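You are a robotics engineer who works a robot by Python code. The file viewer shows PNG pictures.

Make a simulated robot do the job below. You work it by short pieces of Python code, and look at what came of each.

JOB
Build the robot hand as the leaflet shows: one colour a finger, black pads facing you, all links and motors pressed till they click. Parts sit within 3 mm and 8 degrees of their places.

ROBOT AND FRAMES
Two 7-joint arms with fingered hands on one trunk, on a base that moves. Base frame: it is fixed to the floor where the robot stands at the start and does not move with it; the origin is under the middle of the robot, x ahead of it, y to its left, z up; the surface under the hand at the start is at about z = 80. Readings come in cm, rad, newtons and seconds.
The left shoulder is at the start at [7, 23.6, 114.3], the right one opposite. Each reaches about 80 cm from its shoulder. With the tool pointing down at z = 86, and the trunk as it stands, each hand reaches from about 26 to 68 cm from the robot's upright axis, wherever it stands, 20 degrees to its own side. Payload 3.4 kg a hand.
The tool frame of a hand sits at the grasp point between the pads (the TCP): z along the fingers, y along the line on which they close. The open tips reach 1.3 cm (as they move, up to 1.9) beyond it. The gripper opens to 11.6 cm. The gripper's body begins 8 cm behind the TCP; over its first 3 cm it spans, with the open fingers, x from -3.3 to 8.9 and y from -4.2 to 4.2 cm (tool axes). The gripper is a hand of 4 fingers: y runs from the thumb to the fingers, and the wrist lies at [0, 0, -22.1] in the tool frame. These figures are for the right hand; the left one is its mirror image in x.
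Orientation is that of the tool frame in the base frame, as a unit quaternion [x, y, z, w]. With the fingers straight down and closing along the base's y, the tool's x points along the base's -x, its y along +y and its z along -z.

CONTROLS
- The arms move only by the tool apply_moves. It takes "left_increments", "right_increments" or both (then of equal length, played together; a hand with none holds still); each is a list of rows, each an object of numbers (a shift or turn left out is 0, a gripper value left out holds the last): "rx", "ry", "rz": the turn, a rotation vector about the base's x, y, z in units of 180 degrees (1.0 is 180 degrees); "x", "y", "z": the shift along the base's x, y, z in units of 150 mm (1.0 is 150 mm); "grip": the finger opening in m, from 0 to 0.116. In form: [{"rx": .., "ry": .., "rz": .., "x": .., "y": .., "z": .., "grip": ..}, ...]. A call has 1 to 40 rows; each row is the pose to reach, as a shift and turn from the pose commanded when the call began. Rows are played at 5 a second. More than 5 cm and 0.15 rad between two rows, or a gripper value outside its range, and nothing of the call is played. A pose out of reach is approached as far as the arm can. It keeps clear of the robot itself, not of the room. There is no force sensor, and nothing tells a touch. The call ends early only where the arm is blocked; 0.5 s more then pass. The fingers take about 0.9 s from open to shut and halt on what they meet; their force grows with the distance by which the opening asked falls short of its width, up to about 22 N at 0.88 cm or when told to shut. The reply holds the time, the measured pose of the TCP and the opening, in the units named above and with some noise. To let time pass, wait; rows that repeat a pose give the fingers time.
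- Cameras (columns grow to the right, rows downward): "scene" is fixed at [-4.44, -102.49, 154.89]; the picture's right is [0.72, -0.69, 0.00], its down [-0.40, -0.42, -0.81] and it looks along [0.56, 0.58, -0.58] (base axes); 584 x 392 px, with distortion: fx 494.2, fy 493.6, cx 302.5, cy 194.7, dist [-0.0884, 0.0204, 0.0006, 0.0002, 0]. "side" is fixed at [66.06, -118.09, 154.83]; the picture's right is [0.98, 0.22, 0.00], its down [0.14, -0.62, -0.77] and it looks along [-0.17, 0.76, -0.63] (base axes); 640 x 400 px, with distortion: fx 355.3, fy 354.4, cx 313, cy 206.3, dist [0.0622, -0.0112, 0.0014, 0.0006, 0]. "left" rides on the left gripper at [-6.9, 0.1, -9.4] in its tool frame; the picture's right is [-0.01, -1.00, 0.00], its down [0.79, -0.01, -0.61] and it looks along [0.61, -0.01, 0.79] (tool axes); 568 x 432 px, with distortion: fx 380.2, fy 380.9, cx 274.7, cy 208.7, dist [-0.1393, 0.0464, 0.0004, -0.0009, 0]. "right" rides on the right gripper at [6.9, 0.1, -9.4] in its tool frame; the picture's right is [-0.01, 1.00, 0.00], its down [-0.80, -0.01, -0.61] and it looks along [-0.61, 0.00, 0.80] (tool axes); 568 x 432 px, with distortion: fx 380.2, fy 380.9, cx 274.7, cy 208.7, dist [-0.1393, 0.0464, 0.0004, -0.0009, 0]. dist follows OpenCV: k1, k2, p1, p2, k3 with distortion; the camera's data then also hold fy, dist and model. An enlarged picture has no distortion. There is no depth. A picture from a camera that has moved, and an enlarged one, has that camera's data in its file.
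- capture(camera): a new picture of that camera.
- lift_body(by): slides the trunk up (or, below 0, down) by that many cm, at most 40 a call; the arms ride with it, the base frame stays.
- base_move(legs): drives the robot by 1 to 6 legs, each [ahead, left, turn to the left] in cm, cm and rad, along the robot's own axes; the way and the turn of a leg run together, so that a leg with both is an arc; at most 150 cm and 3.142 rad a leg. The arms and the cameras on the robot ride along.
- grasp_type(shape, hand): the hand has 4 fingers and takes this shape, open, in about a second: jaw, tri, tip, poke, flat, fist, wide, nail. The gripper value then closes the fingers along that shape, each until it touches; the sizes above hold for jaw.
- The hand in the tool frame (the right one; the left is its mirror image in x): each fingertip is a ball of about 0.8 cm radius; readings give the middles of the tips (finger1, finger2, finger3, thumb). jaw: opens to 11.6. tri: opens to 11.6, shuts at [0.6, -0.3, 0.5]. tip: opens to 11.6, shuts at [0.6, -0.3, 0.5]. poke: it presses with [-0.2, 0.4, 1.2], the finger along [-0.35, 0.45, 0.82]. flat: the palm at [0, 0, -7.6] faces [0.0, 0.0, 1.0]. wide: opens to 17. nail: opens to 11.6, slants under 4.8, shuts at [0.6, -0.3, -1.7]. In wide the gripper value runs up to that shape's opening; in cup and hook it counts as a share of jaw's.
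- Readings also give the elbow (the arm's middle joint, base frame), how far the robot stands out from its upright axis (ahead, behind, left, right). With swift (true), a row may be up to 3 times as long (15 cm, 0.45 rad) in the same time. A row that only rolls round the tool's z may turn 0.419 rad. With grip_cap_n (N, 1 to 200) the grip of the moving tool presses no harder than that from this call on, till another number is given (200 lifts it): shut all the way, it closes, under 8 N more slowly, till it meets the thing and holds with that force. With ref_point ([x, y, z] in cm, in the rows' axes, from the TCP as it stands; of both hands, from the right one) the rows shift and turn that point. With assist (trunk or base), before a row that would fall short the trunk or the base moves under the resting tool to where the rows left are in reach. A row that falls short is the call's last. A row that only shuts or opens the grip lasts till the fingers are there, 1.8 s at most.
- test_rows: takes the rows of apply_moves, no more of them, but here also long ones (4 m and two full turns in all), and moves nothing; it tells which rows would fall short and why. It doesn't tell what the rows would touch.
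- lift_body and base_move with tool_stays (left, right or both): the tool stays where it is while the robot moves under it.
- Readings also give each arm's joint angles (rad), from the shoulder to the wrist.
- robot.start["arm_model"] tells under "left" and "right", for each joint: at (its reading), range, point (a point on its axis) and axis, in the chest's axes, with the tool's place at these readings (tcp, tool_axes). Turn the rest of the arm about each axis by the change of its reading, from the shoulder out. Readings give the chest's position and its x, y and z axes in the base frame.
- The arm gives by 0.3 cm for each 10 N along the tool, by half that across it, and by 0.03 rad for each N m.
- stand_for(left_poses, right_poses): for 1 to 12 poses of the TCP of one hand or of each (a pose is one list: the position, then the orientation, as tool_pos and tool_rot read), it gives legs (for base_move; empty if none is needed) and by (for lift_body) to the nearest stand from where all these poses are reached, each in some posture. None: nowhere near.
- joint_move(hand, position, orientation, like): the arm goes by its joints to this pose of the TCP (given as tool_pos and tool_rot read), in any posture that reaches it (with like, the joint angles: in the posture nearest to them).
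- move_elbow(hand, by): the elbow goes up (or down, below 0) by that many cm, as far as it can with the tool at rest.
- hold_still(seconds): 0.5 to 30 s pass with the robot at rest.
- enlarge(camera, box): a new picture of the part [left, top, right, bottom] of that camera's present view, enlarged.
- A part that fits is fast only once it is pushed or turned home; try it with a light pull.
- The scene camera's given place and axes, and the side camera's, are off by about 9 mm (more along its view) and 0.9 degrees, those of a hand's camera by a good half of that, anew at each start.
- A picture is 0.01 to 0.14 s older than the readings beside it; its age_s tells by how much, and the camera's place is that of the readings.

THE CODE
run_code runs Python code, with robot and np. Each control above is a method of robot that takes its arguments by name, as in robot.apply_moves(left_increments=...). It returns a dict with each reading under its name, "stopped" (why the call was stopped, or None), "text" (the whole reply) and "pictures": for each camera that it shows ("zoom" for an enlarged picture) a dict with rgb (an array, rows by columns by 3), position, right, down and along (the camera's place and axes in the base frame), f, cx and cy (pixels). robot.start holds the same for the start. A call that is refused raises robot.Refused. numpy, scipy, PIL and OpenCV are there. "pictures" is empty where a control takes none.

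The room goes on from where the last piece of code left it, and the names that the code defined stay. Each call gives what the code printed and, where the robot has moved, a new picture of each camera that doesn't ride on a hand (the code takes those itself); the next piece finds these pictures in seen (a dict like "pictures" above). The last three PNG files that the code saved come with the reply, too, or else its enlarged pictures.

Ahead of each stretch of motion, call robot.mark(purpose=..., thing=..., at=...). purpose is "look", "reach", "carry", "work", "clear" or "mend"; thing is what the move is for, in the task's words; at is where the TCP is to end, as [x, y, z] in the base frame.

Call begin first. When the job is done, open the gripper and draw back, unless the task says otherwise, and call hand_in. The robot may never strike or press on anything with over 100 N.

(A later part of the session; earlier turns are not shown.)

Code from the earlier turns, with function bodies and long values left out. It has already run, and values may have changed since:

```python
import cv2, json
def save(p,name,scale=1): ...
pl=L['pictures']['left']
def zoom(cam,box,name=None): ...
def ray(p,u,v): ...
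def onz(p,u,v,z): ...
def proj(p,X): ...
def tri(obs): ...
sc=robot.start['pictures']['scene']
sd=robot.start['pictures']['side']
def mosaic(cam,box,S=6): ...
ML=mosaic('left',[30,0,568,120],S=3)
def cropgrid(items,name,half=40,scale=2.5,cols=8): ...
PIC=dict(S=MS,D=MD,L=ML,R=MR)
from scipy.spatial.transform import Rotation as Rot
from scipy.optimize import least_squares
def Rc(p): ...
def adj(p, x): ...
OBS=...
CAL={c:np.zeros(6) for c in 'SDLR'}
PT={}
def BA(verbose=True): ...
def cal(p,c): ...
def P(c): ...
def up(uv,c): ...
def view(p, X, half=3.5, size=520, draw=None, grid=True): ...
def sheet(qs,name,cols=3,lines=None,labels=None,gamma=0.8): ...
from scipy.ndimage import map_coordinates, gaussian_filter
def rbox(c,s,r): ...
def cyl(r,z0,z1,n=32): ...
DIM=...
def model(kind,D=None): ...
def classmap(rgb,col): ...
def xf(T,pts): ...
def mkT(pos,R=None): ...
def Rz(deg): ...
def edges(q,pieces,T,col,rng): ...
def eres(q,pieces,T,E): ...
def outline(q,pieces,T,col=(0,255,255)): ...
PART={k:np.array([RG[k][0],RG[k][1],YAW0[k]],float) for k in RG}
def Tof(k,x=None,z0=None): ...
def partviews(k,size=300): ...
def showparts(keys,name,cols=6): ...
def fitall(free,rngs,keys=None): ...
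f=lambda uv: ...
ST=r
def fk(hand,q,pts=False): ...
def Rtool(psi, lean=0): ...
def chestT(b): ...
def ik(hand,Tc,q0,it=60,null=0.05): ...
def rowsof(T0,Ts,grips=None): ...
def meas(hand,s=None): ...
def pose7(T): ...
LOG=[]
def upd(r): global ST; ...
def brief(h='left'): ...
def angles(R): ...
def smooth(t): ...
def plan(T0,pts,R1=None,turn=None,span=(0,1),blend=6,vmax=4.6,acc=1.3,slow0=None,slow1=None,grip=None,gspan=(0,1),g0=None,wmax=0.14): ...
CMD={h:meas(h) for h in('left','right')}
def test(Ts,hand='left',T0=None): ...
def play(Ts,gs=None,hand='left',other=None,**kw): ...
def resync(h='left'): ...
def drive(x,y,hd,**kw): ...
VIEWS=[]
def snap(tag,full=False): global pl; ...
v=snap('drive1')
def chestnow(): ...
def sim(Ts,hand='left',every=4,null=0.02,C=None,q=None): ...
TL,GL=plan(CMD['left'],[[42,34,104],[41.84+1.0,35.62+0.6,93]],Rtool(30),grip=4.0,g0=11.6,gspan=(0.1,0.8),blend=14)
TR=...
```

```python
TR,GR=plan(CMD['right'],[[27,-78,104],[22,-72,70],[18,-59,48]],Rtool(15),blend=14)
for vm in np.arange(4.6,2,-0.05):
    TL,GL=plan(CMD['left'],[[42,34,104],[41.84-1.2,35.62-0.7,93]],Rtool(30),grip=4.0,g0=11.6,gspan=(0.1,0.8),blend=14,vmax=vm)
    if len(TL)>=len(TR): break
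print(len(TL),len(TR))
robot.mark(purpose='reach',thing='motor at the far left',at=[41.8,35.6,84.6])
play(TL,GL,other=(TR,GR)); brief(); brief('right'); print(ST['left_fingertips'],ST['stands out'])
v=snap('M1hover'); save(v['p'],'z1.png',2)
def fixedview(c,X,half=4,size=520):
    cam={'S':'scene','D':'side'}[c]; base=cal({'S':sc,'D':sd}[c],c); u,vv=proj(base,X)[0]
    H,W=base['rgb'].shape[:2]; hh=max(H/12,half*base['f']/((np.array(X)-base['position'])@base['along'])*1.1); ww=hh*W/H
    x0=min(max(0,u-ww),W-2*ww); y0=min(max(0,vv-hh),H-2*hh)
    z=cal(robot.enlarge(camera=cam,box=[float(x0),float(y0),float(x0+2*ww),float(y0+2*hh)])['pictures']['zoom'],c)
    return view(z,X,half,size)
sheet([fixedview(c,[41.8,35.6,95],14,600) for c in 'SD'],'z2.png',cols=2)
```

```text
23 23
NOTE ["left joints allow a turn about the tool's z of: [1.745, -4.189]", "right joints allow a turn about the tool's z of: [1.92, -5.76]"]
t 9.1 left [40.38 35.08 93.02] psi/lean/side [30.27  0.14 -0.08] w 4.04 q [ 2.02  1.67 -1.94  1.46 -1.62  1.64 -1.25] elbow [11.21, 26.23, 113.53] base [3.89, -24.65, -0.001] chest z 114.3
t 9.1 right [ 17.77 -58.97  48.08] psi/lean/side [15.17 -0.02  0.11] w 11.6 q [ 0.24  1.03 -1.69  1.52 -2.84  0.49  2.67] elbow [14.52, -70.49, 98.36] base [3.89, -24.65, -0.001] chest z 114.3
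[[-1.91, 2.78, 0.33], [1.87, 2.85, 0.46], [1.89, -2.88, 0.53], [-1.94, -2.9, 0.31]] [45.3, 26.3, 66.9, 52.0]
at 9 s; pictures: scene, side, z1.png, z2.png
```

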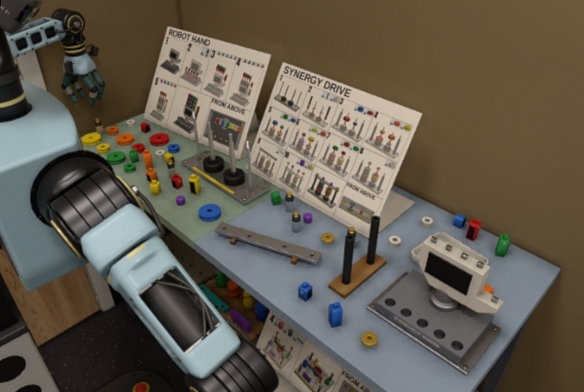

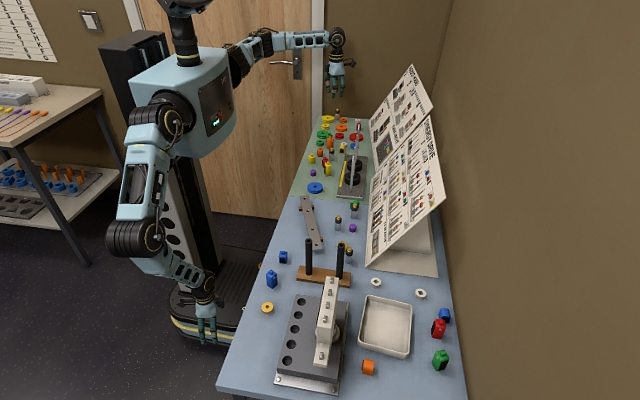

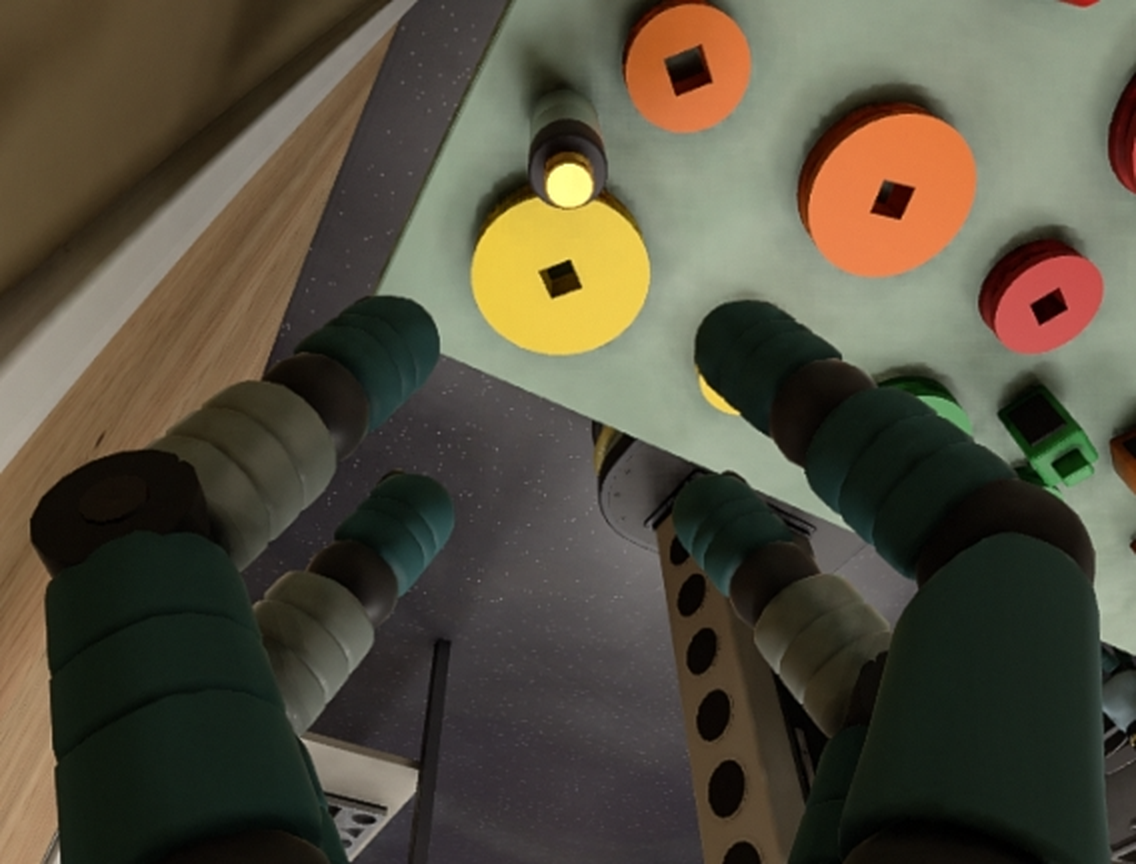

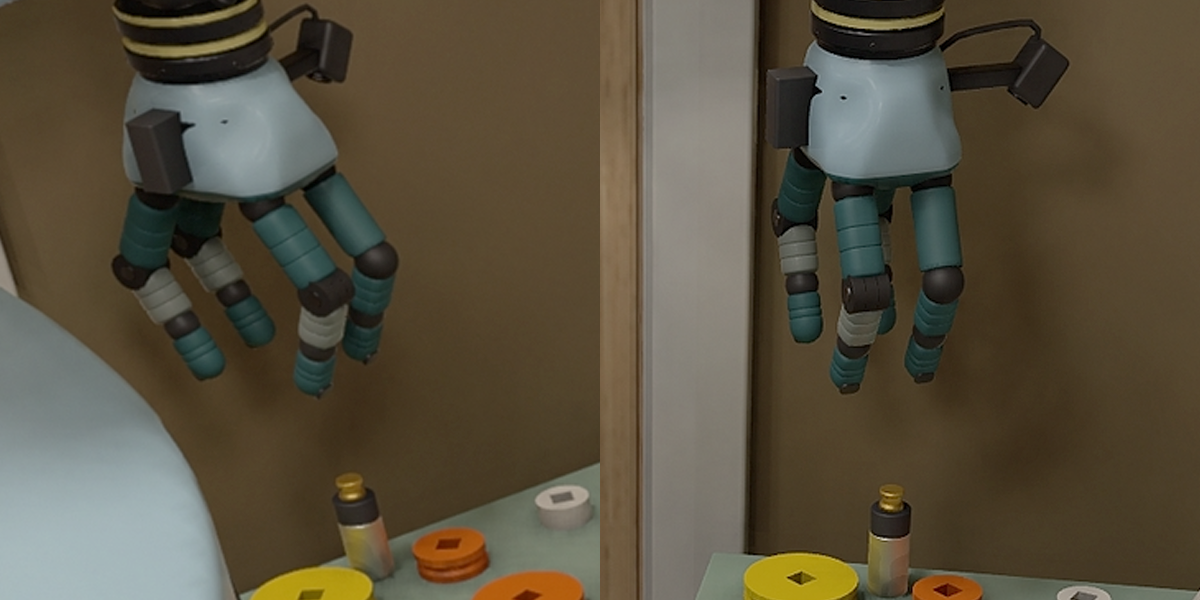

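```python
def handview(X,half=3,size=400,p=None):
    p=p or pl; base=cal(p,'L'); u,vv=proj(base,X)[0]
    H,W=432,568; hh=max(H/12,half*base['f']/((np.array(X)-base['position'])@base['along'])*1.25); hh=min(hh,H/2); ww=hh*W/H
    x0=min(max(0,u-ww),W-2*ww); y0=min(max(0,vv-hh),H-2*hh)
    z=robot.enlarge(camera='left',box=[float(x0),float(y0),float(x0+2*ww),float(y0+2*hh)])['pictures']['zoom']
    for k in ('position','right','down','along'): z[k]=p[k]
    q=view(cal(z,'L'),X,half,size); q['raw']={k:(p[k] if k in('position','right','down','along') else q[k]) for k in ('position','right','down','along','f','fy','cx','cy')}
    return q
def holecentre(q,X,rin,rout,th=0.10):
    # middle of the patch that differs from the flat top around it (in the plane of the top)
    n=161; g=np.linspace(-rout,rout,n); xx,yy=np.meshgrid(g,g); Pw=np.stack([X[0]+xx.ravel(),X[1]+yy.ravel(),np.full(n*n,X[2])],1)
    uv=proj(q,Pw); im=np.stack([map_coordinates(q['rgb'][...,c].astype(float),[uv[:,1],uv[:,0]],order=1) for c in range(3)],-1).reshape(n,n,3)
    rr=np.hypot(xx,yy); ref=np.median(im[(rr>rin)&(rr<rout)],0); d=np.linalg.norm(im-ref,axis=2)/np.linalg.norm(ref)
    m=((d>max(th,0.5*np.percentile(d[rr<0.2],20)))&(rr<rout)).astype(np.uint8); m=cv2.morphologyEx(m,cv2.MORPH_OPEN,np.ones((3,3),np.uint8))
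    nn,lab,st,ce=cv2.connectedComponentsWithStats(m); i=1+np.argmax(st[1:,4]); h=cv2.convexHull(np.argwhere(lab==i)[:,::-1].astype(np.float32)); M=cv2.moments(h)
    c=np.array([M['m10'],M['m01']])/M['m00']*(g[1]-g[0])-rout
    return proj(q,[X[0]+c[0],X[1]+c[1],X[2]])[0],c
def addobs(tag,names,mos=None,p=None,fn='z1.png',rin=0.95,rout=1.3):
    items=[]
    for k in names:
        X=PT[k]
        if mos is not None:
            q=view(cal(mos,'L'),X,2,300); q['raw']={kk:(mos[kk] if kk in('position','right','down','along') else q[kk]) for kk in ('position','right','down','along','f','fy','cx','cy')}
        else: q=handview(X,2,300,p)
        ri,ro=(0.75,1.0) if k[0]=='b' and k!='bb' else (1.3,1.6) if k[0]=='h' else (0.8,1.05) if k[0]=='w' else (rin,rout)
        X2=X.copy()
        for _ in range(3):
            uv,c=holecentre(q,X2,ri,ro); X2[:2]+=c
        print(k,X2[:2]-X[:2],end='; ')
        OBS.append((k,'L',q['raw'],uv[0],uv[1],2.0,tag)); items.append((k,q,*uv))
    print(); return items
it=addobs('drive1',['bb','b1','b2','b3','gb','gs'],mos=VIEWS[0]['m'])
it+=addobs('M1hover',['yb','os','ob','rs'],p=VIEWS[1]['p'])
cropgrid(it,'z1.png',half=90,scale=1.2,cols=5)
V,vs=BA(); print(vs,V)
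for k in ('M1','M2','h1','h5','yb'): print(k,PT[k])
```

```text
bb [-0.12 -0.12]; b1 [-0.1  -0.11]; b2 [-0.1  -0.09]; b3 [-0.1  -0.09]; gb [-0.19 -0.05]; gs [-0.17 -0.08]; 
yb [ 0.1  -0.11]; os [ 0.08 -0.1 ]; ob [ 0.1  -0.08]; rs [ 0.11 -0.04]; 
S [0.01 0.13 0.11] [-0.58  0.05 -0.58] sd [0.27 0.27 0.35] [0.11 0.12 0.1 ]
D [-0.98 -0.26  0.08] [-0.17  0.07 -0.09] sd [0.33 0.26 0.41] [0.07 0.12 0.13]
L [-0.14 -0.39 -1.07] [ 0.16  0.28 -0.08] sd [0.19 0.24 0.27] [0.19 0.1  0.11]
R [-0.15 -0.07 -0.05] [0.2  0.31 0.42] sd [0.18 0.22 0.25] [0.16 0.15 0.12]
rms 0.23323009394612432 [('M1', 'startS', array([-0.1, -0.8])), ('b4', 'startR', array([ 0.1, -0.7])), ('M2', 'startL', array([ 0. , -0.6])), ('s1', 'startS', array([-0. ,  0.6])), ('M2', 'startD', array([-0.6,  0.5])), ('n2', 'startD', array([-0. ,  0.6]))]
['M1hover', 'drive1', 'startL', 'startR'] [[-0.   -0.   -0.    0.   -0.    0.  ]
 [-0.01 -0.01 -0.01  0.   -0.    0.  ]
 [ 0.01  0.01  0.   -0.    0.   -0.  ]
 [-0.   -0.   -0.    0.    0.    0.  ]]
M1 [42.06 35.67 85.63]
M2 [45.94 -0.12 85.64]
h1 [ 51.28 -68.91  83.54]
h5 [ 51.92 -83.3   83.54]
yb [38.11 33.38 81.66]
at 9 s; pictures: z1.png
```

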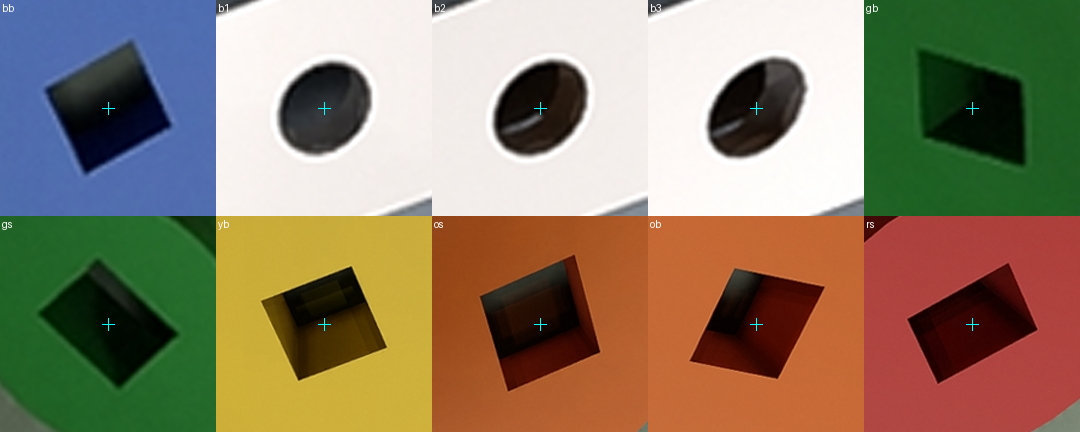

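```python
def tips(s=None): s=s or ST; return xf(meas('left',s),np.array(s['left_fingertips']))
def circ(q,X,r,col=(0,255,255)):
    d=X-q['position']; L=np.linalg.norm(d); d=d/L; a=np.cross(d,q['down']); a/=np.linalg.norm(a); b=np.cross(d,a); t=np.linspace(0,2*np.pi,40)
    return (X-d*r*r/L+r*np.sqrt(1-r*r/L/L)*(np.outer(np.cos(t),a)+np.outer(np.sin(t),b)),col)
tp=tips()
qs=[handview(X,1.8,380) for X in tp]+[fixedview(c,tp.mean(0)+[0,0,1],5,380) for c in 'SD']
sheet(qs,'z1.png',cols=3,lines={i:[circ(q,X,0.8) for X in tp] for i,q in enumerate(qs)},gamma=0.55)
TIPQ=qs
```

```text
at 9 s; pictures: z1.png
```

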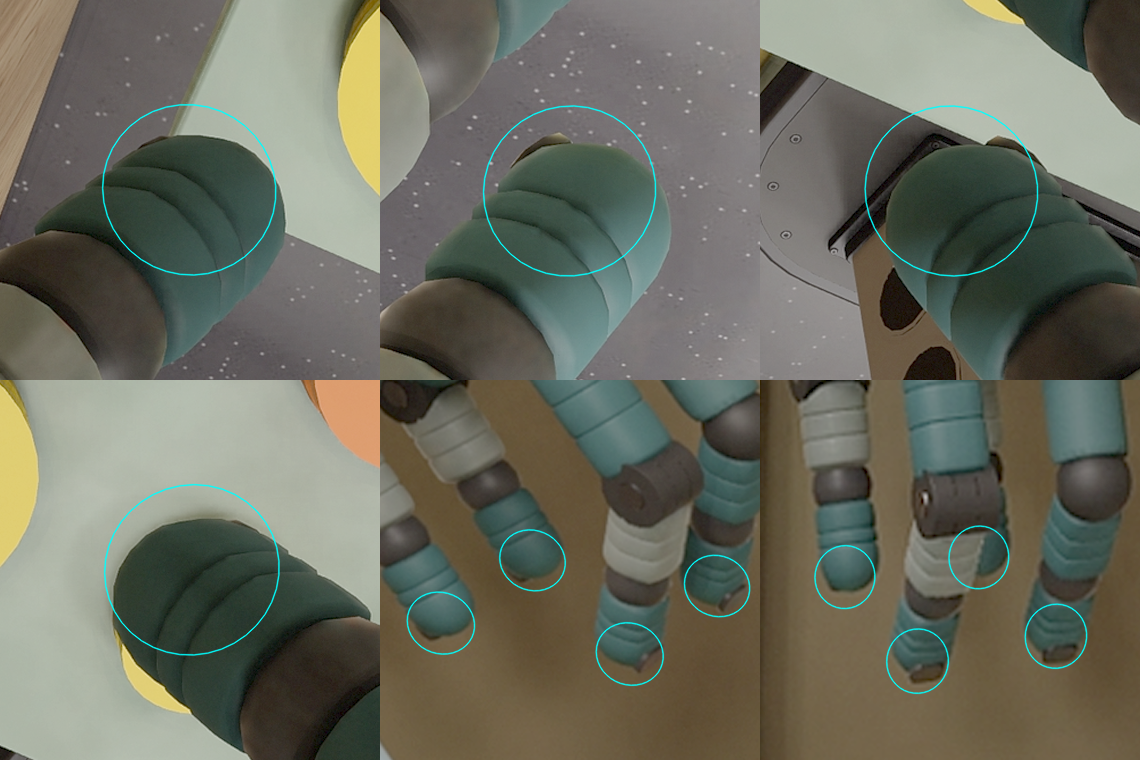

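```python
def camT(p): 
    U,_,Vt=np.linalg.svd(Rc(p)); return mkT(p['position'],U@Vt)
ps=[robot.capture(camera='left')['pictures']['left'] for _ in range(6)]
np.set_printoptions(precision=4,suppress=True)
for p in ps: print(p['position'],p['along'])
print(np.linalg.inv(meas('left'))@camT(ps[0])); print(np.linalg.inv(meas('left',robot.start))@camT(ML))
np.set_printoptions(precision=2,suppress=True,linewidth=150)
```

```text
[ 46.47  38.77 102.52] [-0.5212 -0.3119 -0.7944]
[ 46.47  38.77 102.52] [-0.5212 -0.3119 -0.7944]
[ 46.47  38.77 102.52] [-0.5212 -0.3119 -0.7944]
[ 46.47  38.77 102.52] [-0.5212 -0.3119 -0.7944]
[ 46.47  38.77 102.52] [-0.5212 -0.3119 -0.7944]
[ 46.47  38.77 102.52] [-0.5212 -0.3119 -0.7944]
[[-0.0077  0.7959  0.6054 -7.0964]
 [-1.     -0.0055 -0.0055  0.1038]
 [-0.0011 -0.6054  0.7959 -9.5176]
 [ 0.      0.      0.      1.    ]]
[[-0.007   0.7948  0.6068 -7.1111]
 [-1.     -0.0052 -0.0047  0.23  ]
 [-0.0005 -0.6069  0.7948 -9.4542]
 [ 0.      0.      0.      1.    ]]
at 9 s; pictures: none, as the robot has not moved
```

```python
tp_t=np.array(ST['left_fingertips']); picks=[(198,222),(203,230),(212,229),(199,226)]
Tc=camT(TIPQ[0]); Rct=meas('left')[:3,:3].T@Tc[:3,:3]
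A=np.zeros((3,3)); b=np.zeros(3)
for q,uv,X in zip(TIPQ,picks,tp_t):
    d=meas('left')[:3,:3].T@ray(q,*uv)[1]; M=np.eye(3)-np.outer(d,d); A+=M; b+=M@X
cpos=np.linalg.solve(A,b); print('camera in tool by tips',cpos,'by map fit',(np.linalg.inv(meas('left'))@Tc)[:3,3])
qs=[fixedview(c,meas('left')[:3,3]+[0,0,6],11,760) for c in 'SD']; FQ=qs
sheet(qs,'z1.png',cols=2,gamma=0.6)
```

```text
camera in tool by tips [-8.25  0.38 -9.82] by map fit [ -8.05   0.25 -10.13]
at 9 s; pictures: z1.png
```

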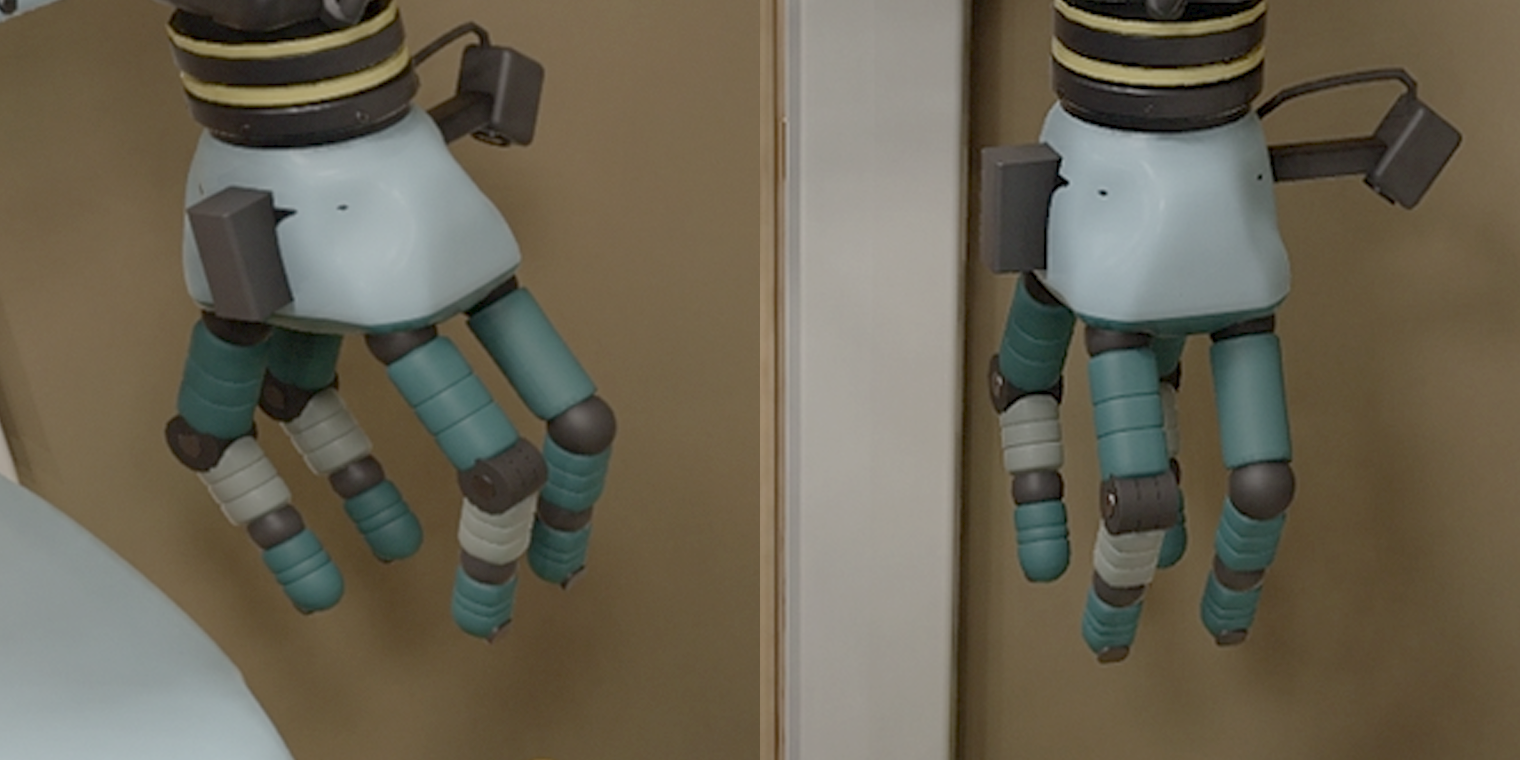

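```python
Ti=np.linalg.inv(meas('left'))
J={'thumb knuckle':((583,425),(1262,488)),'thumb dist':((564,512),(1239,574)),'thumb tip':((558,557),(1228,615)),'thumb base':((492,298),(1245,322)),
   'f3 knuckle':((503,475),(1141,503)),'f3 dist':((489,563),(1119,589)),'f3 tip':((481,611),(1110,630)),'f3 base':((401,340),(1119,335)),
   'f2 knuckle':((211,437),(1028,385)),'f2 dist':((276,526),(1038,486)),'f2 tip':((318,586),(1044,556)),
   'cam lens':((490,135),(1380,195)),'cam top':((540,72),(1458,140)),'box top':((230,200),(1020,150)),'box bottom':((252,308),(1022,270))}
for k,(a,b) in J.items():
    X,e=tri([(FQ[0],*a),(FQ[1],b[0]-760,b[1])]); print(k,xf(Ti,X),e)
print(ST['left_fingertips'])
```

```text
thumb knuckle [-1.93 -4.99 -4.43] [0.01, 0.01]
thumb dist [-1.99 -3.5  -1.41] [0.08, 0.08]
thumb tip [-1.96 -2.9   0.07] [0.05, 0.05]
thumb base [-1.95 -2.93 -8.26] [0.17, 0.17]
f3 knuckle [ 1.68 -4.83 -4.36] [0.03, 0.03]
f3 dist [ 1.76 -3.61 -1.45] [0.08, 0.08]
f3 tip [ 1.69 -2.81  0.15] [0.03, 0.03]
f3 base [ 1.71 -2.59 -8.26] [0.07, 0.07]
f2 knuckle [ 1.59  5.11 -4.25] [0.01, 0.01]
f2 dist [ 1.73  3.6  -1.74] [0.02, 0.02]
f2 tip [1.82 2.63 0.01] [0.01, 0.01]
cam lens [ -7.17   0.06 -10.64] [0.1, 0.1]
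cam top [ -9.16  -0.6  -12.06] [0.03, 0.03]
box top [  3.96  -0.17 -12.85] [0.04, 0.04]
box bottom [ 3.53  0.53 -9.39] [0.07, 0.07]
[[-1.91, 2.78, 0.33], [1.87, 2.85, 0.46], [1.89, -2.88, 0.53], [-1.94, -2.9, 0.31]]
at 9 s; pictures: none, as the robot has not moved
```

```python
dz=-(DIM['z0']-80.0)-( PT['yb'][2]-81.67)
# shift whole map and all cameras by dz (a free direction of the fit so far)
for k in PT: PT[k]=PT[k]+[0,0,dz]
for c in 'SDLR': CAL[c][:3]+=Rc(PIC[c]).T@np.array([0,0,dz])
DIM.update(z0=80.0,po=0.0,mr=0.93,gr=0.56)
for k in PART: PART[k][:2]+= (PT['M2'][:2]-[45.8,-0.11])*np.clip((PART[k][1]+60)/60,0,1.5)+ (PT['h1'][:2]-[51.3,-68.8])*np.clip(-PART[k][1]/60,0,1.2)
PV={k:partviews(k) for k in PART}
fitall([],[8,5]); fitall(['w','d','hp','hm','ht','z0'],[4]); print({k:round(float(v),3) for k,v in DIM.items()})
for k in PART: print(k,PART[k],end='; ')
U,_,Vt=np.linalg.svd(np.array([[-0.0073,0.7953,0.6061],[-1,-0.0053,-0.0051],[-0.0008,-0.6061,0.7953]])); X0R=U@Vt
XF=mkT([-8.1,0.34,-9.8],X0R@Rot.from_rotvec(CAL['L'][3:]).as_matrix())
def handcam(T=None):
    T=meas('left') if T is None else T; C=T@XF
    return dict(position=C[:3,3],right=C[:3,0],down=C[:3,1],along=C[:3,2],f=380.2,fy=380.9,cx=274.7,cy=208.7,dist=np.array([-0.1393,0.0464,0.0004,-0.0009,0]))
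def hview(X,half=3,size=400):
    base=handcam(); u,vv=proj(base,X)[0]
    H,W=432,568; hh=max(H/12,half*base['f']/((np.array(X)-base['position'])@base['along'])*1.15); hh=min(hh,H/2); ww=hh*W/H
    x0=min(max(0,u-ww),W-2*ww); y0=min(max(0,vv-hh),H-2*hh)
    z=robot.enlarge(camera='left',box=[float(x0),float(y0),float(x0+2*ww),float(y0+2*hh)])['pictures']['zoom']
    for k in ('position','right','down','along'): z[k]=base[k]
    return view(z,X,half,size)
def fitpose(qs,kind,col,T0,sig,rngs=(22,14,8,5,4),centre=None,pieces=None):
    """6-dof fit; sig = prior sd of shift (world xyz) and turn (world xyz, degrees) about centre"""
    ms=pieces or model(kind); sig=np.array(sig,float); sig[3:]=np.radians(sig[3:]); c=xf(T0,np.array([0,0,2.0])) if centre is None else centre
    def Tx(x):
        R=Rot.from_rotvec(x[3:]).as_matrix(); return mkT(c+x[:3]+R@(T0[:3,3]-c),R@T0[:3,:3])
    x=np.zeros(6)
    for rng in rngs:
        Es=[edges(q,ms,Tx(x),col,rng) for q in qs]
        def res(x):
            r=np.concatenate([eres(q,ms,Tx(x),E)*q.get('wt',1) for q,E in zip(qs,Es)]); fs=max(1.0,rng/5)
            return np.r_[0.5*np.sign(r)*fs*np.sqrt(np.log1p((r/fs)**2)),x/sig]
        s=least_squares(res,x,x_scale=np.array([.1,.1,.1,.02,.02,.02])); x=s.x
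    info=[(len(E),round(float(np.median(np.abs(eres(q,ms,Tx(x),E)))),1) if len(E) else None) for q,E in zip(qs,Es)]
    for q,E in zip(qs,Es): q['_E']=E
    return Tx(x),info
def tilt(T):
    R=T[:3,:3]; return 'pos %s yaw %.1f tilt(x,y) %s'%(T[:3,3].round(2),np.degrees(np.arctan2(R[1,0],R[0,0])),np.degrees(np.arcsin(R[:2,2])).round(1))
T0=mkT([*PT['M1'][:2],80.0]); q=hview(T0[:3,3]+[0,0,3],2.6,500)
T,info=fitpose([q],'M','M',T0,[1,1,0.1,.1,.1,.1]); print(); print(tilt(T),info,PT['M1'])
sheet([q],'z1.png',cols=1,lines=outline(q,model('M'),T))
```

```text
8 0.6664260582910365
5 0.6124754950492183
4 0.5755050547781881
{'w': 2.064, 'd': 2.096, 'hp': 4.561, 'hm': 2.955, 'ht': 2.811, 'pw': 1.084, 'pd': 0.683, 'ph': 0.932, 'po': 0.0, 'padw': 1.465, 'padt': 0.178, 'pad0': 0.616, 'pad1': 0.504, 'r': 0.15, 'tpad0': 0.603, 'tpad1': 2.281, 'tr': 0.738, 'mr': 0.93, 'mh': 4.3, 'mb': 3.2, 'gr': 0.56, 'gh': 5.256, 'z0': 79.984}
Rp [ 82.62 -68.28   1.84]; Gp [ 82.61 -75.59 116.97]; Bp [  42.06  -63.4  -116.95]; Bm [ 42.55 -54.86  97.21]; Yp [ 46.48 -10.44  26.41]; Rm [44.5  -4.99 10.81]; Ym [  38.94   -3.61 -140.09]; Om [41.08  2.    7.37]; Op [  43.78    8.5  -116.71]; Gm [  42.37   14.27 -103.97]; Bt [ 84.48 -63.7   95.74]; Ot [ 68.31 -79.86  -2.41]; Gt [  58.72  -27.61 -117.37]; Yt [49.11  6.37 91.12]; Rt [53.23 27.46 97.86]; 
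pos [42.1  35.75 80.1 ] yaw -0.0 tilt(x,y) [-0. -0.] [(83, 1.2)] [42.06 35.67 85.24]
at 9 s; pictures: z1.png
```

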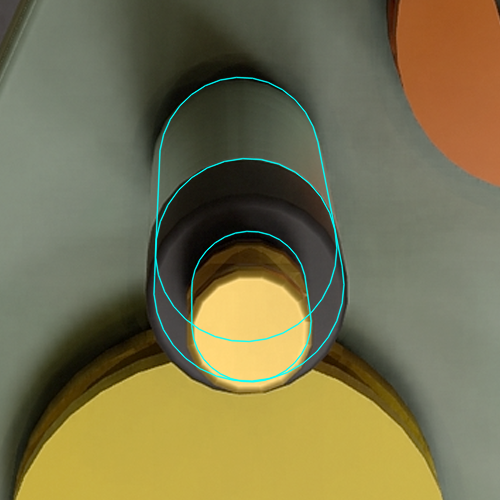

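```python
DIM.update(mr=0.98,gr=0.59,z0=80.0)
T,info=fitpose([q],'M','M',T0,[1,1,0.1,.1,.1,.1]); print(tilt(T),info)
HP=np.array([-1.92,-0.04,0.35])
def tool_at(point,R,hp=None): return mkT(np.array(point)-R@(HP if hp is None else hp),R)
resync()
G=tool_at([T[0,3],T[1,3],83.7],Rtool(30))
Ts,gs=plan(CMD['left'],[G[:3,3]+[0,0,4],G[:3,3]],G[:3,:3],blend=2,slow1=(2,1.2),grip=3.6,g0=4.0,gspan=(0,0.5))
robot.mark(purpose='reach',thing='motor at the far left',at=G[:3,3].round(1).tolist())
play(Ts,gs); brief(); print(G[:3,3],ST['left_fingertips'])
q=hview(T[:3,3]+[0,0,3],3.6,600)
T2,info=fitpose([q],'M','M',T,[1,1,0.1,.1,.1,.1]); print(tilt(T2),info,'in tool',xf(np.linalg.inv(meas('left')),xf(T2,np.array([0,0,3.7]))))
qs=[q]+[fixedview(c,T[:3,3]+[0,0,4],5,600) for c in 'SD']
sheet(qs,'z1.png',cols=3,lines={i:outline(q,model('M'),T2)+[circ(q,X,0.8,(255,0,255)) for X in tips()] for i,q in enumerate(qs)})
```

```text
pos [42.07 35.76 80.22] yaw 0.0 tilt(x,y) [-0.  0.] [(142, 0.5)]
NOTE ["left joints allow a turn about the tool's z of: [1.745, -4.189]"]
t 10.8 left [40.46 34.72 84.25] psi/lean/side [29.8  -0.28  0.16] w 3.64 q [ 1.85  1.65 -2.07  1.45 -1.57  1.35 -1.24] elbow [11.78, 26.14, 112.75] base [3.89, -24.65, -0.001] chest z 114.3
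[40.38 34.84 84.05] [[-1.92, 2.55, 0.46], [1.88, 2.64, 0.59], [1.87, -2.61, 0.47], [-1.89, -2.54, 0.56]]
pos [42.25 35.75 80.29] yaw 0.0 tilt(x,y) [-0. -0.] [(103, 0.3)] in tool [-2.07  0.01  0.27]
at 11 s; pictures: scene, side, z1.png
```

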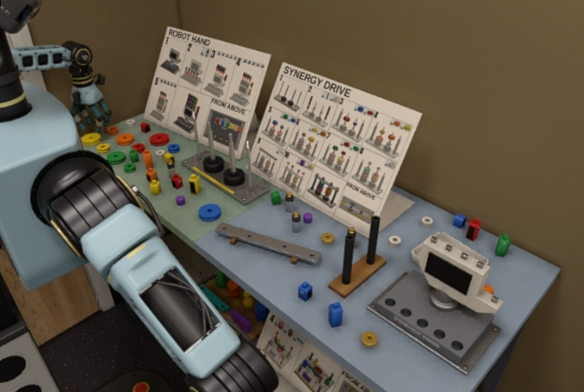

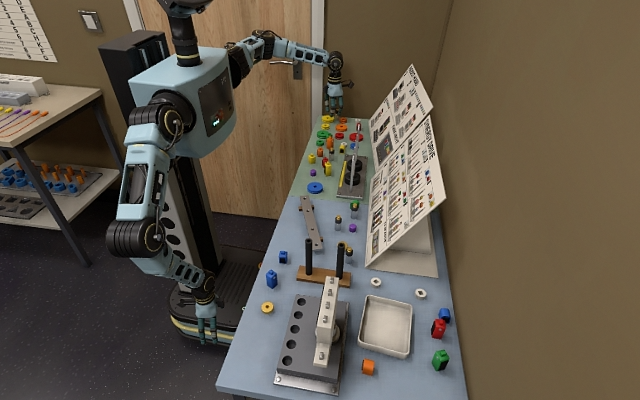

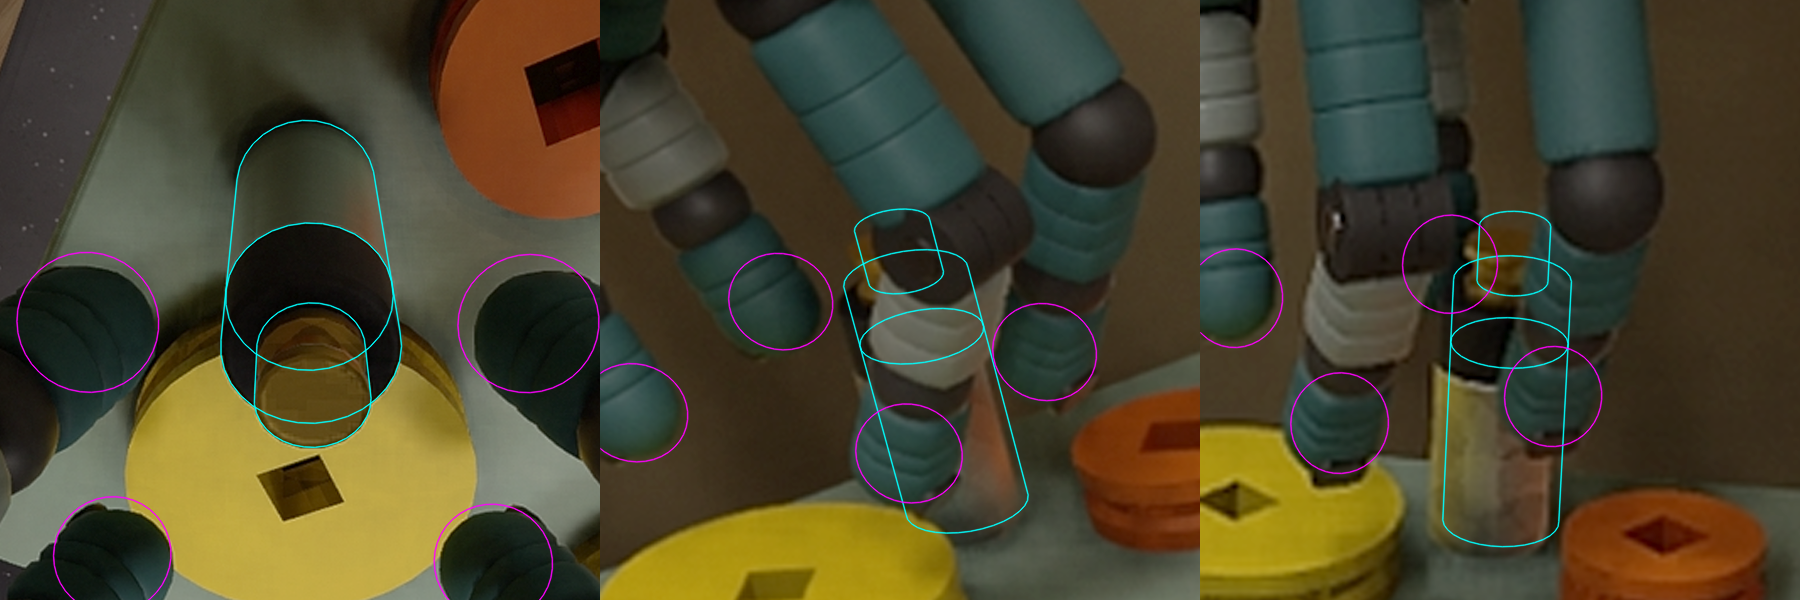

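```python
def grip(w,n=1,**kw):
    return play([CMD['left'].copy() for _ in range(n)],[w]*n,**kw)
robot.mark(purpose='reach',thing='motor at the far left',at=G[:3,3].round(1).tolist())
grip(1.25); brief(); print(ST['left_fingertips'])
q=hview(T[:3,3]+[0,0,3],3.6,600)
T2,info=fitpose([q],'M','M',T2,[1,1,0.3,.1,.1,.1]); print(tilt(T2),info,'in tool',xf(np.linalg.inv(meas('left')),xf(T2,np.array([0,0,3.7]))))
qs=[q]+[fixedview(c,T[:3,3]+[0,0,4],5,600) for c in 'SD']
sheet(qs,'z1.png',cols=3,lines={i:outline(q,model('M'),T2)+[circ(q,X,0.8,(255,0,255)) for X in tips()] for i,q in enumerate(qs)},gamma=0.65)
```

```text
NOTE ["left joints allow a turn about the tool's z of: [1.745, -4.189]"]
t 12.3 left [40.46 34.71 84.21] psi/lean/side [29.8  -0.28  0.16] w 1.71 q [ 1.85  1.65 -2.07  1.45 -1.57  1.34 -1.24] elbow [11.78, 26.14, 112.75] base [3.89, -24.65, -0.001] chest z 114.3
[[-1.93, 1.44, 0.25], [1.88, 0.57, 0.1], [1.91, -0.48, 0.17], [-1.87, -1.42, 0.3]]
pos [42.36 35.69 80.31] yaw 0.0 tilt(x,y) [-0.  0.] [(73, 0.3)] in tool [-2.14 -0.09  0.21]
at 12 s; pictures: scene, side, z1.png
```

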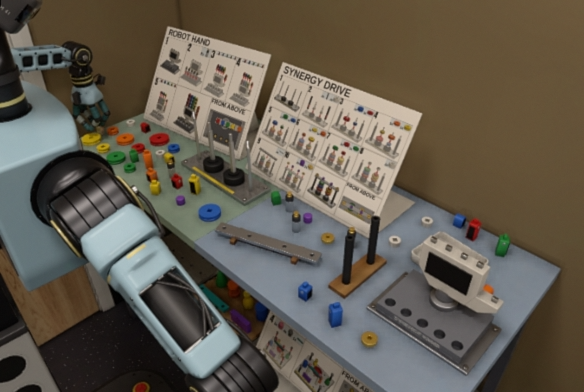

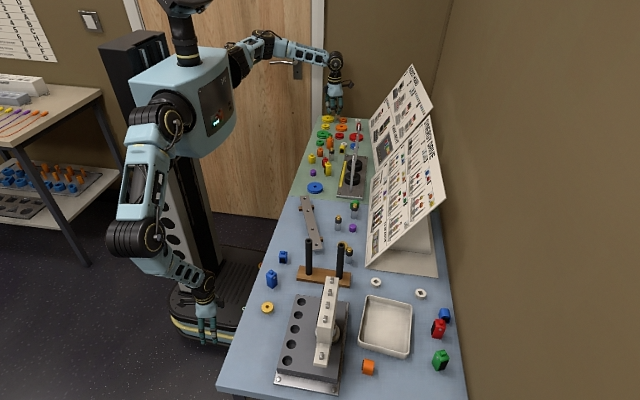

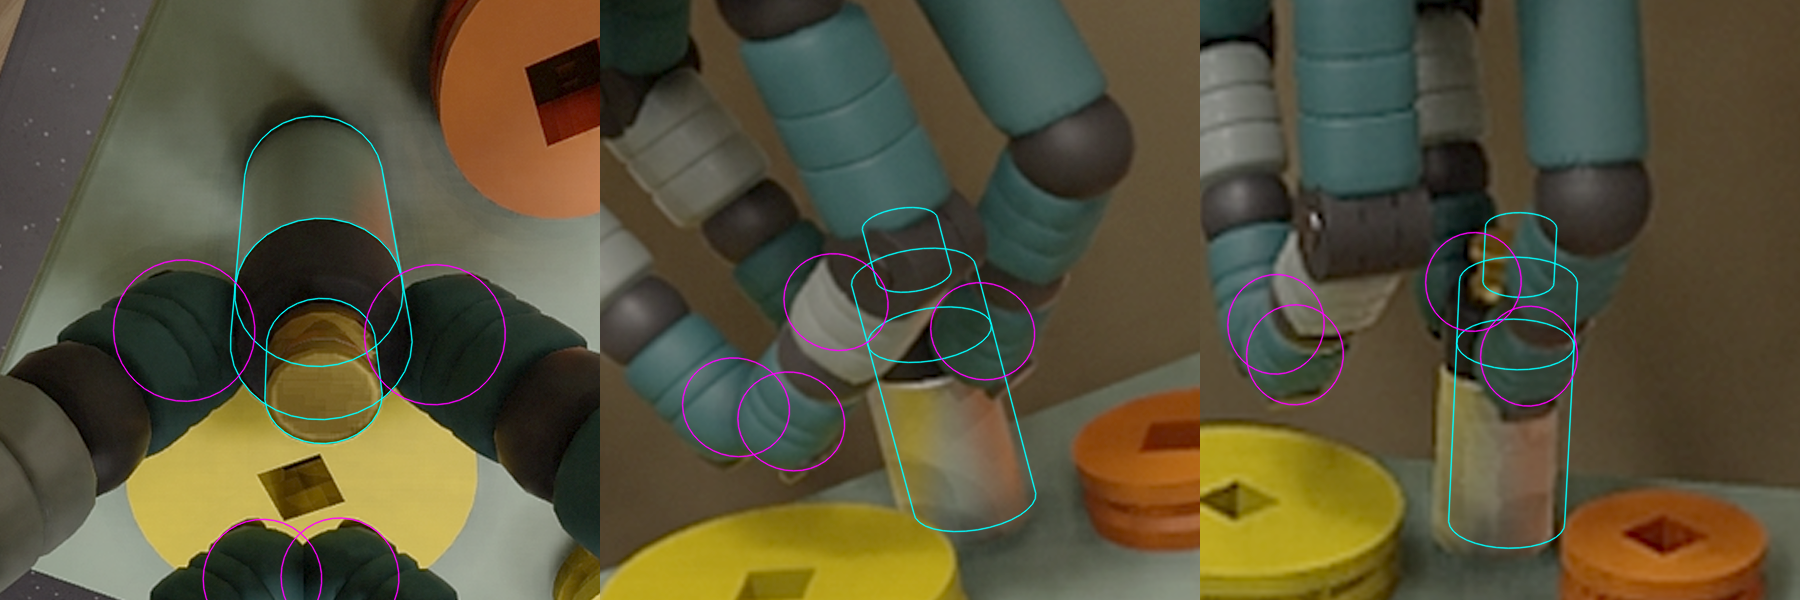

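```python
B1=(10,-61,-25)
YAW=np.degrees(np.arctan2(PT['h5'][0]-PT['h1'][0],PT['h1'][1]-PT['h5'][1])); print('stand yaw',YAW,[PT['h%d'%i] for i in range(1,6)])
def play(Ts,gs=None,hand='left',other=None,**kw):
    gs=gs or [None]*len(Ts)
    for i in range(0,len(Ts),40):
        a={hand+'_increments':rowsof(CMD[hand],Ts[i:i+40],gs[i:i+40])}
        r=upd(robot.apply_moves(**a,**kw)); CMD[hand]=Ts[i:i+40][-1].copy()
        extra=[l for l in r['text'].split('\n') if l.split(':')[0] not in robot.start and 'joints allow a turn' not in l]
        if extra: print('NOTE',extra)
        if r.get('stopped'): CMD[hand]=meas(hand); return False
    return True
Tw=tool_at([*PT['h1'][:2],99.5],Rtool(90+YAW))
Cn=mkT([4.21,-25.13,0]); Cb=mkT([B1[0],B1[1],0],Rz(B1[2]))
Tc=Cn@np.linalg.inv(Cb)@Tw; print(Tc[:3,3],angles(Tc[:3,:3]))
resync(); p0=CMD['left'][:3,3]
Ts,gs=plan(CMD['left'],[p0+[0,0,13],[46,10,99.9],Tc[:3,3]],Tc[:3,:3],blend=[9,15],span=(0.08,1),slow0=(1.5,0.9))
ok=test(Ts); sim(Ts,every=6)
if ok:
    robot.mark(purpose='carry',thing='first motor',at=[51.4,-70.8,86])
    play(Ts,gs); brief(); print(ST['left_fingertips'])
    q=hview(xf(meas('left'),np.array([-2,0,1.2])),3.6,600); save(q,'z1.png')
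```

```text
stand yaw 2.5455677028663204 [array([ 51.28, -68.91,  83.15]), array([ 51.44, -72.51,  83.15]), array([ 51.6 , -76.1 ,  83.15]), array([ 51.77, -79.71,  83.15]), array([ 51.92, -83.3 ,  83.16])]
[ 45.82 -16.57  99.85] (np.float64(117.54556770286632), np.float64(0.0), np.float64(0.0))
21 rows: every row is in reach
0 [40. 35. 85.] e0.00 [ 1.76  1.64 -1.96  1.45 -1.57  1.36 -1.23] [ 12.  26. 113.]
6 [43. 26. 98.] e0.00 [ 1.64  1.61 -1.46  1.73 -1.55  1.75 -0.62] [ 13.  26. 115.]
12 [45. 12. 99.] e0.00 [ 1.6   1.39 -1.38  1.95 -1.48  1.78  0.28] [ 18.  25. 115.]
18 [ 46. -13. 100.] e0.00 [ 1.81  0.69 -1.6   1.92 -1.35  1.63  1.69] [ 33.  14. 120.]
20 [ 46. -17. 100.] e0.00 [ 1.86  0.59 -1.65  1.87 -1.32  1.58  1.75] [ 34.  12. 121.]
t 17.7 left [ 45.63 -16.71  99.76] psi/lean/side [117.58   0.43  -0.4 ] w 1.67 q [ 2.04  0.58 -1.85  1.89 -1.21  1.44  1.72] elbow [33.28, 11.18, 124.82] base [3.89, -24.65, -0.001] chest z 114.4
[[-1.93, 1.44, 0.25], [1.94, 0.64, 0.12], [1.91, -0.48, 0.17], [-1.87, -1.66, 0.38]]
at 18 s; pictures: scene, side, z1.png
```

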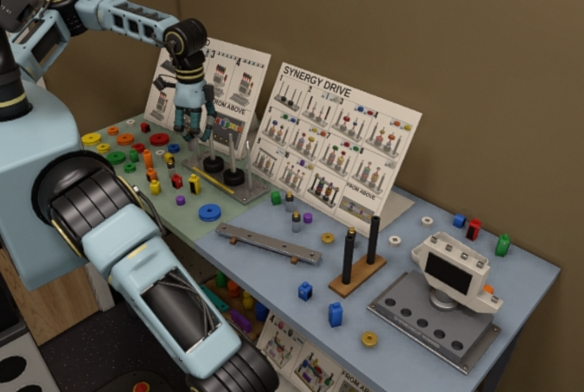

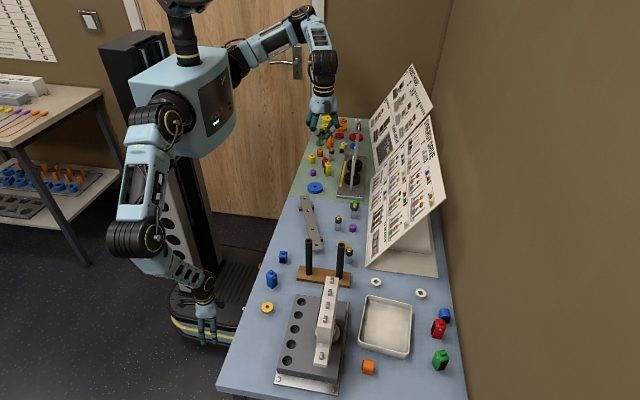

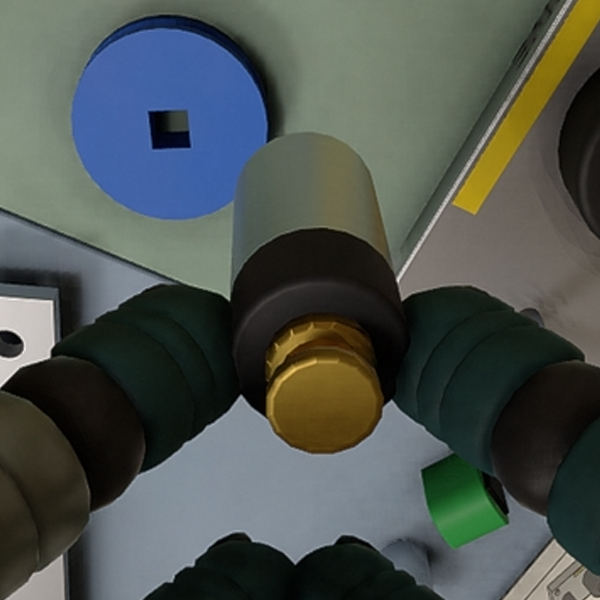

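```python
v=snap('carry1'); save(v['p'],'z1.png',2)
it=addobs('carry1',['bb','b1'],p=v['p']); cropgrid(it,'z2.png',half=90,scale=1.2,cols=5)
hc=handcam()
for X in ([5,-100,0],[5,-100,50],[0,-110,95],[25,-90,0]): print(X,proj(hc,X),proj(cal(sd,'D'),X))
```

```text
bb [0.39 0.17]; b1 [0.38 0.18]; 
[5, -100, 0] [[ 52.53 159.32]] [[145.68 509.91]]
[5, -100, 50] [[-37.56 265.08]] [[ 87.61 457.31]]
[0, -110, 95] [[-365.05  560.37]] [[-114.86  426.94]]
[25, -90, 0] [[115.15 159.55]] [[216.11 487.22]]
at 18 s; pictures: z1.png, z2.png
```

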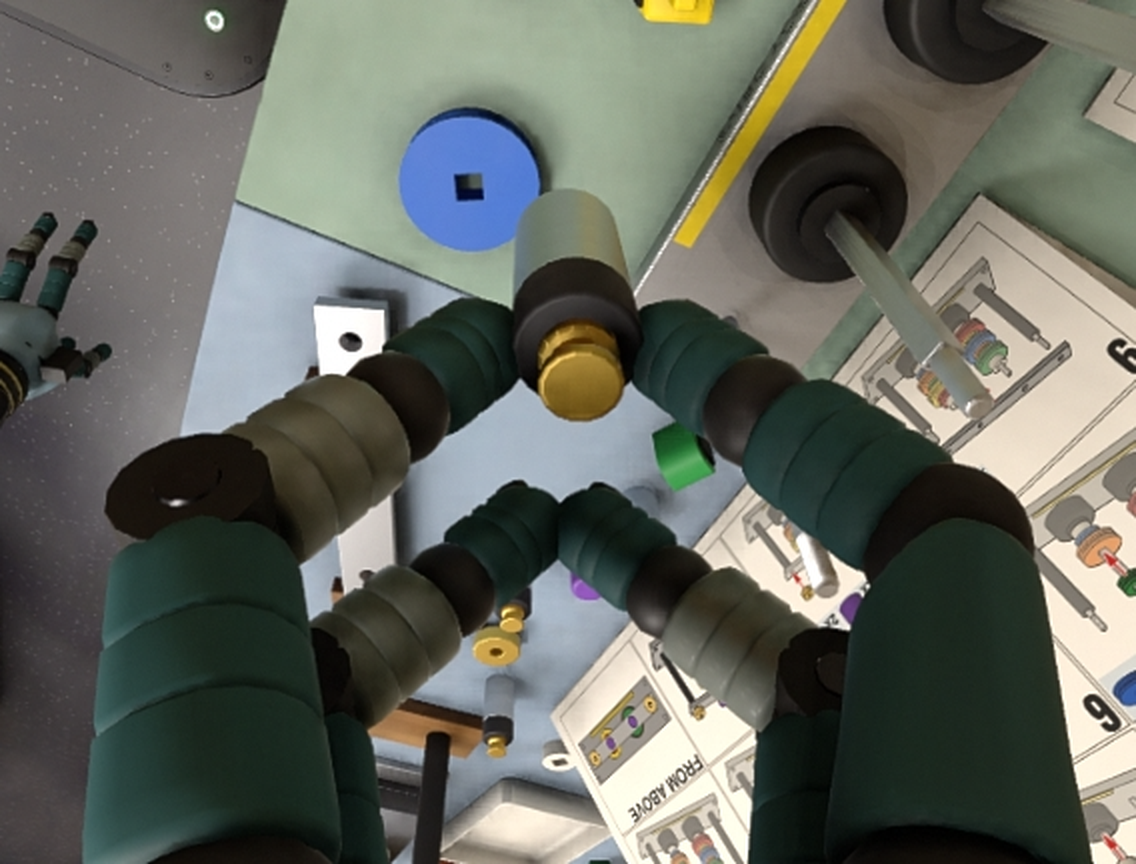

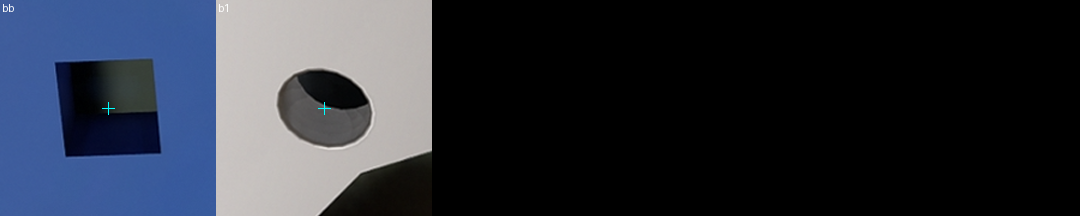

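```python
robot.mark(purpose='carry',thing='first motor',at=[51.4,-70.8,86])
drive(*B1); brief(); brief('right')
v=snap('h1high'); save(v['p'],'z1.png',2)
```

```text
leg [ 13.8  -34.12  -0.43]
[9.9, -61.53, -0.435] [9.88, -61.35, 114.51] [0.907, -0.421, -0.0015] 20.1
t 20.1 left [ 51.35 -71.1   99.93] psi/lean/side [92.75 -0.08 -0.08] w 1.67 q [ 2.04  0.58 -1.85  1.89 -1.2   1.45  1.72] elbow [51.19, -40.81, 124.88] base [9.9, -61.53, -0.435] chest z 114.51
t 20.1 right [  8.14 -98.04  48.19] psi/lean/side [-9.76 -0.23  0.02] w 11.6 q [ 0.24  1.03 -1.68  1.51 -2.85  0.49  2.67] elbow [0.19, -107.36, 98.27] base [9.9, -61.53, -0.435] chest z 114.51
at 20 s; pictures: scene, side, z1.png
```

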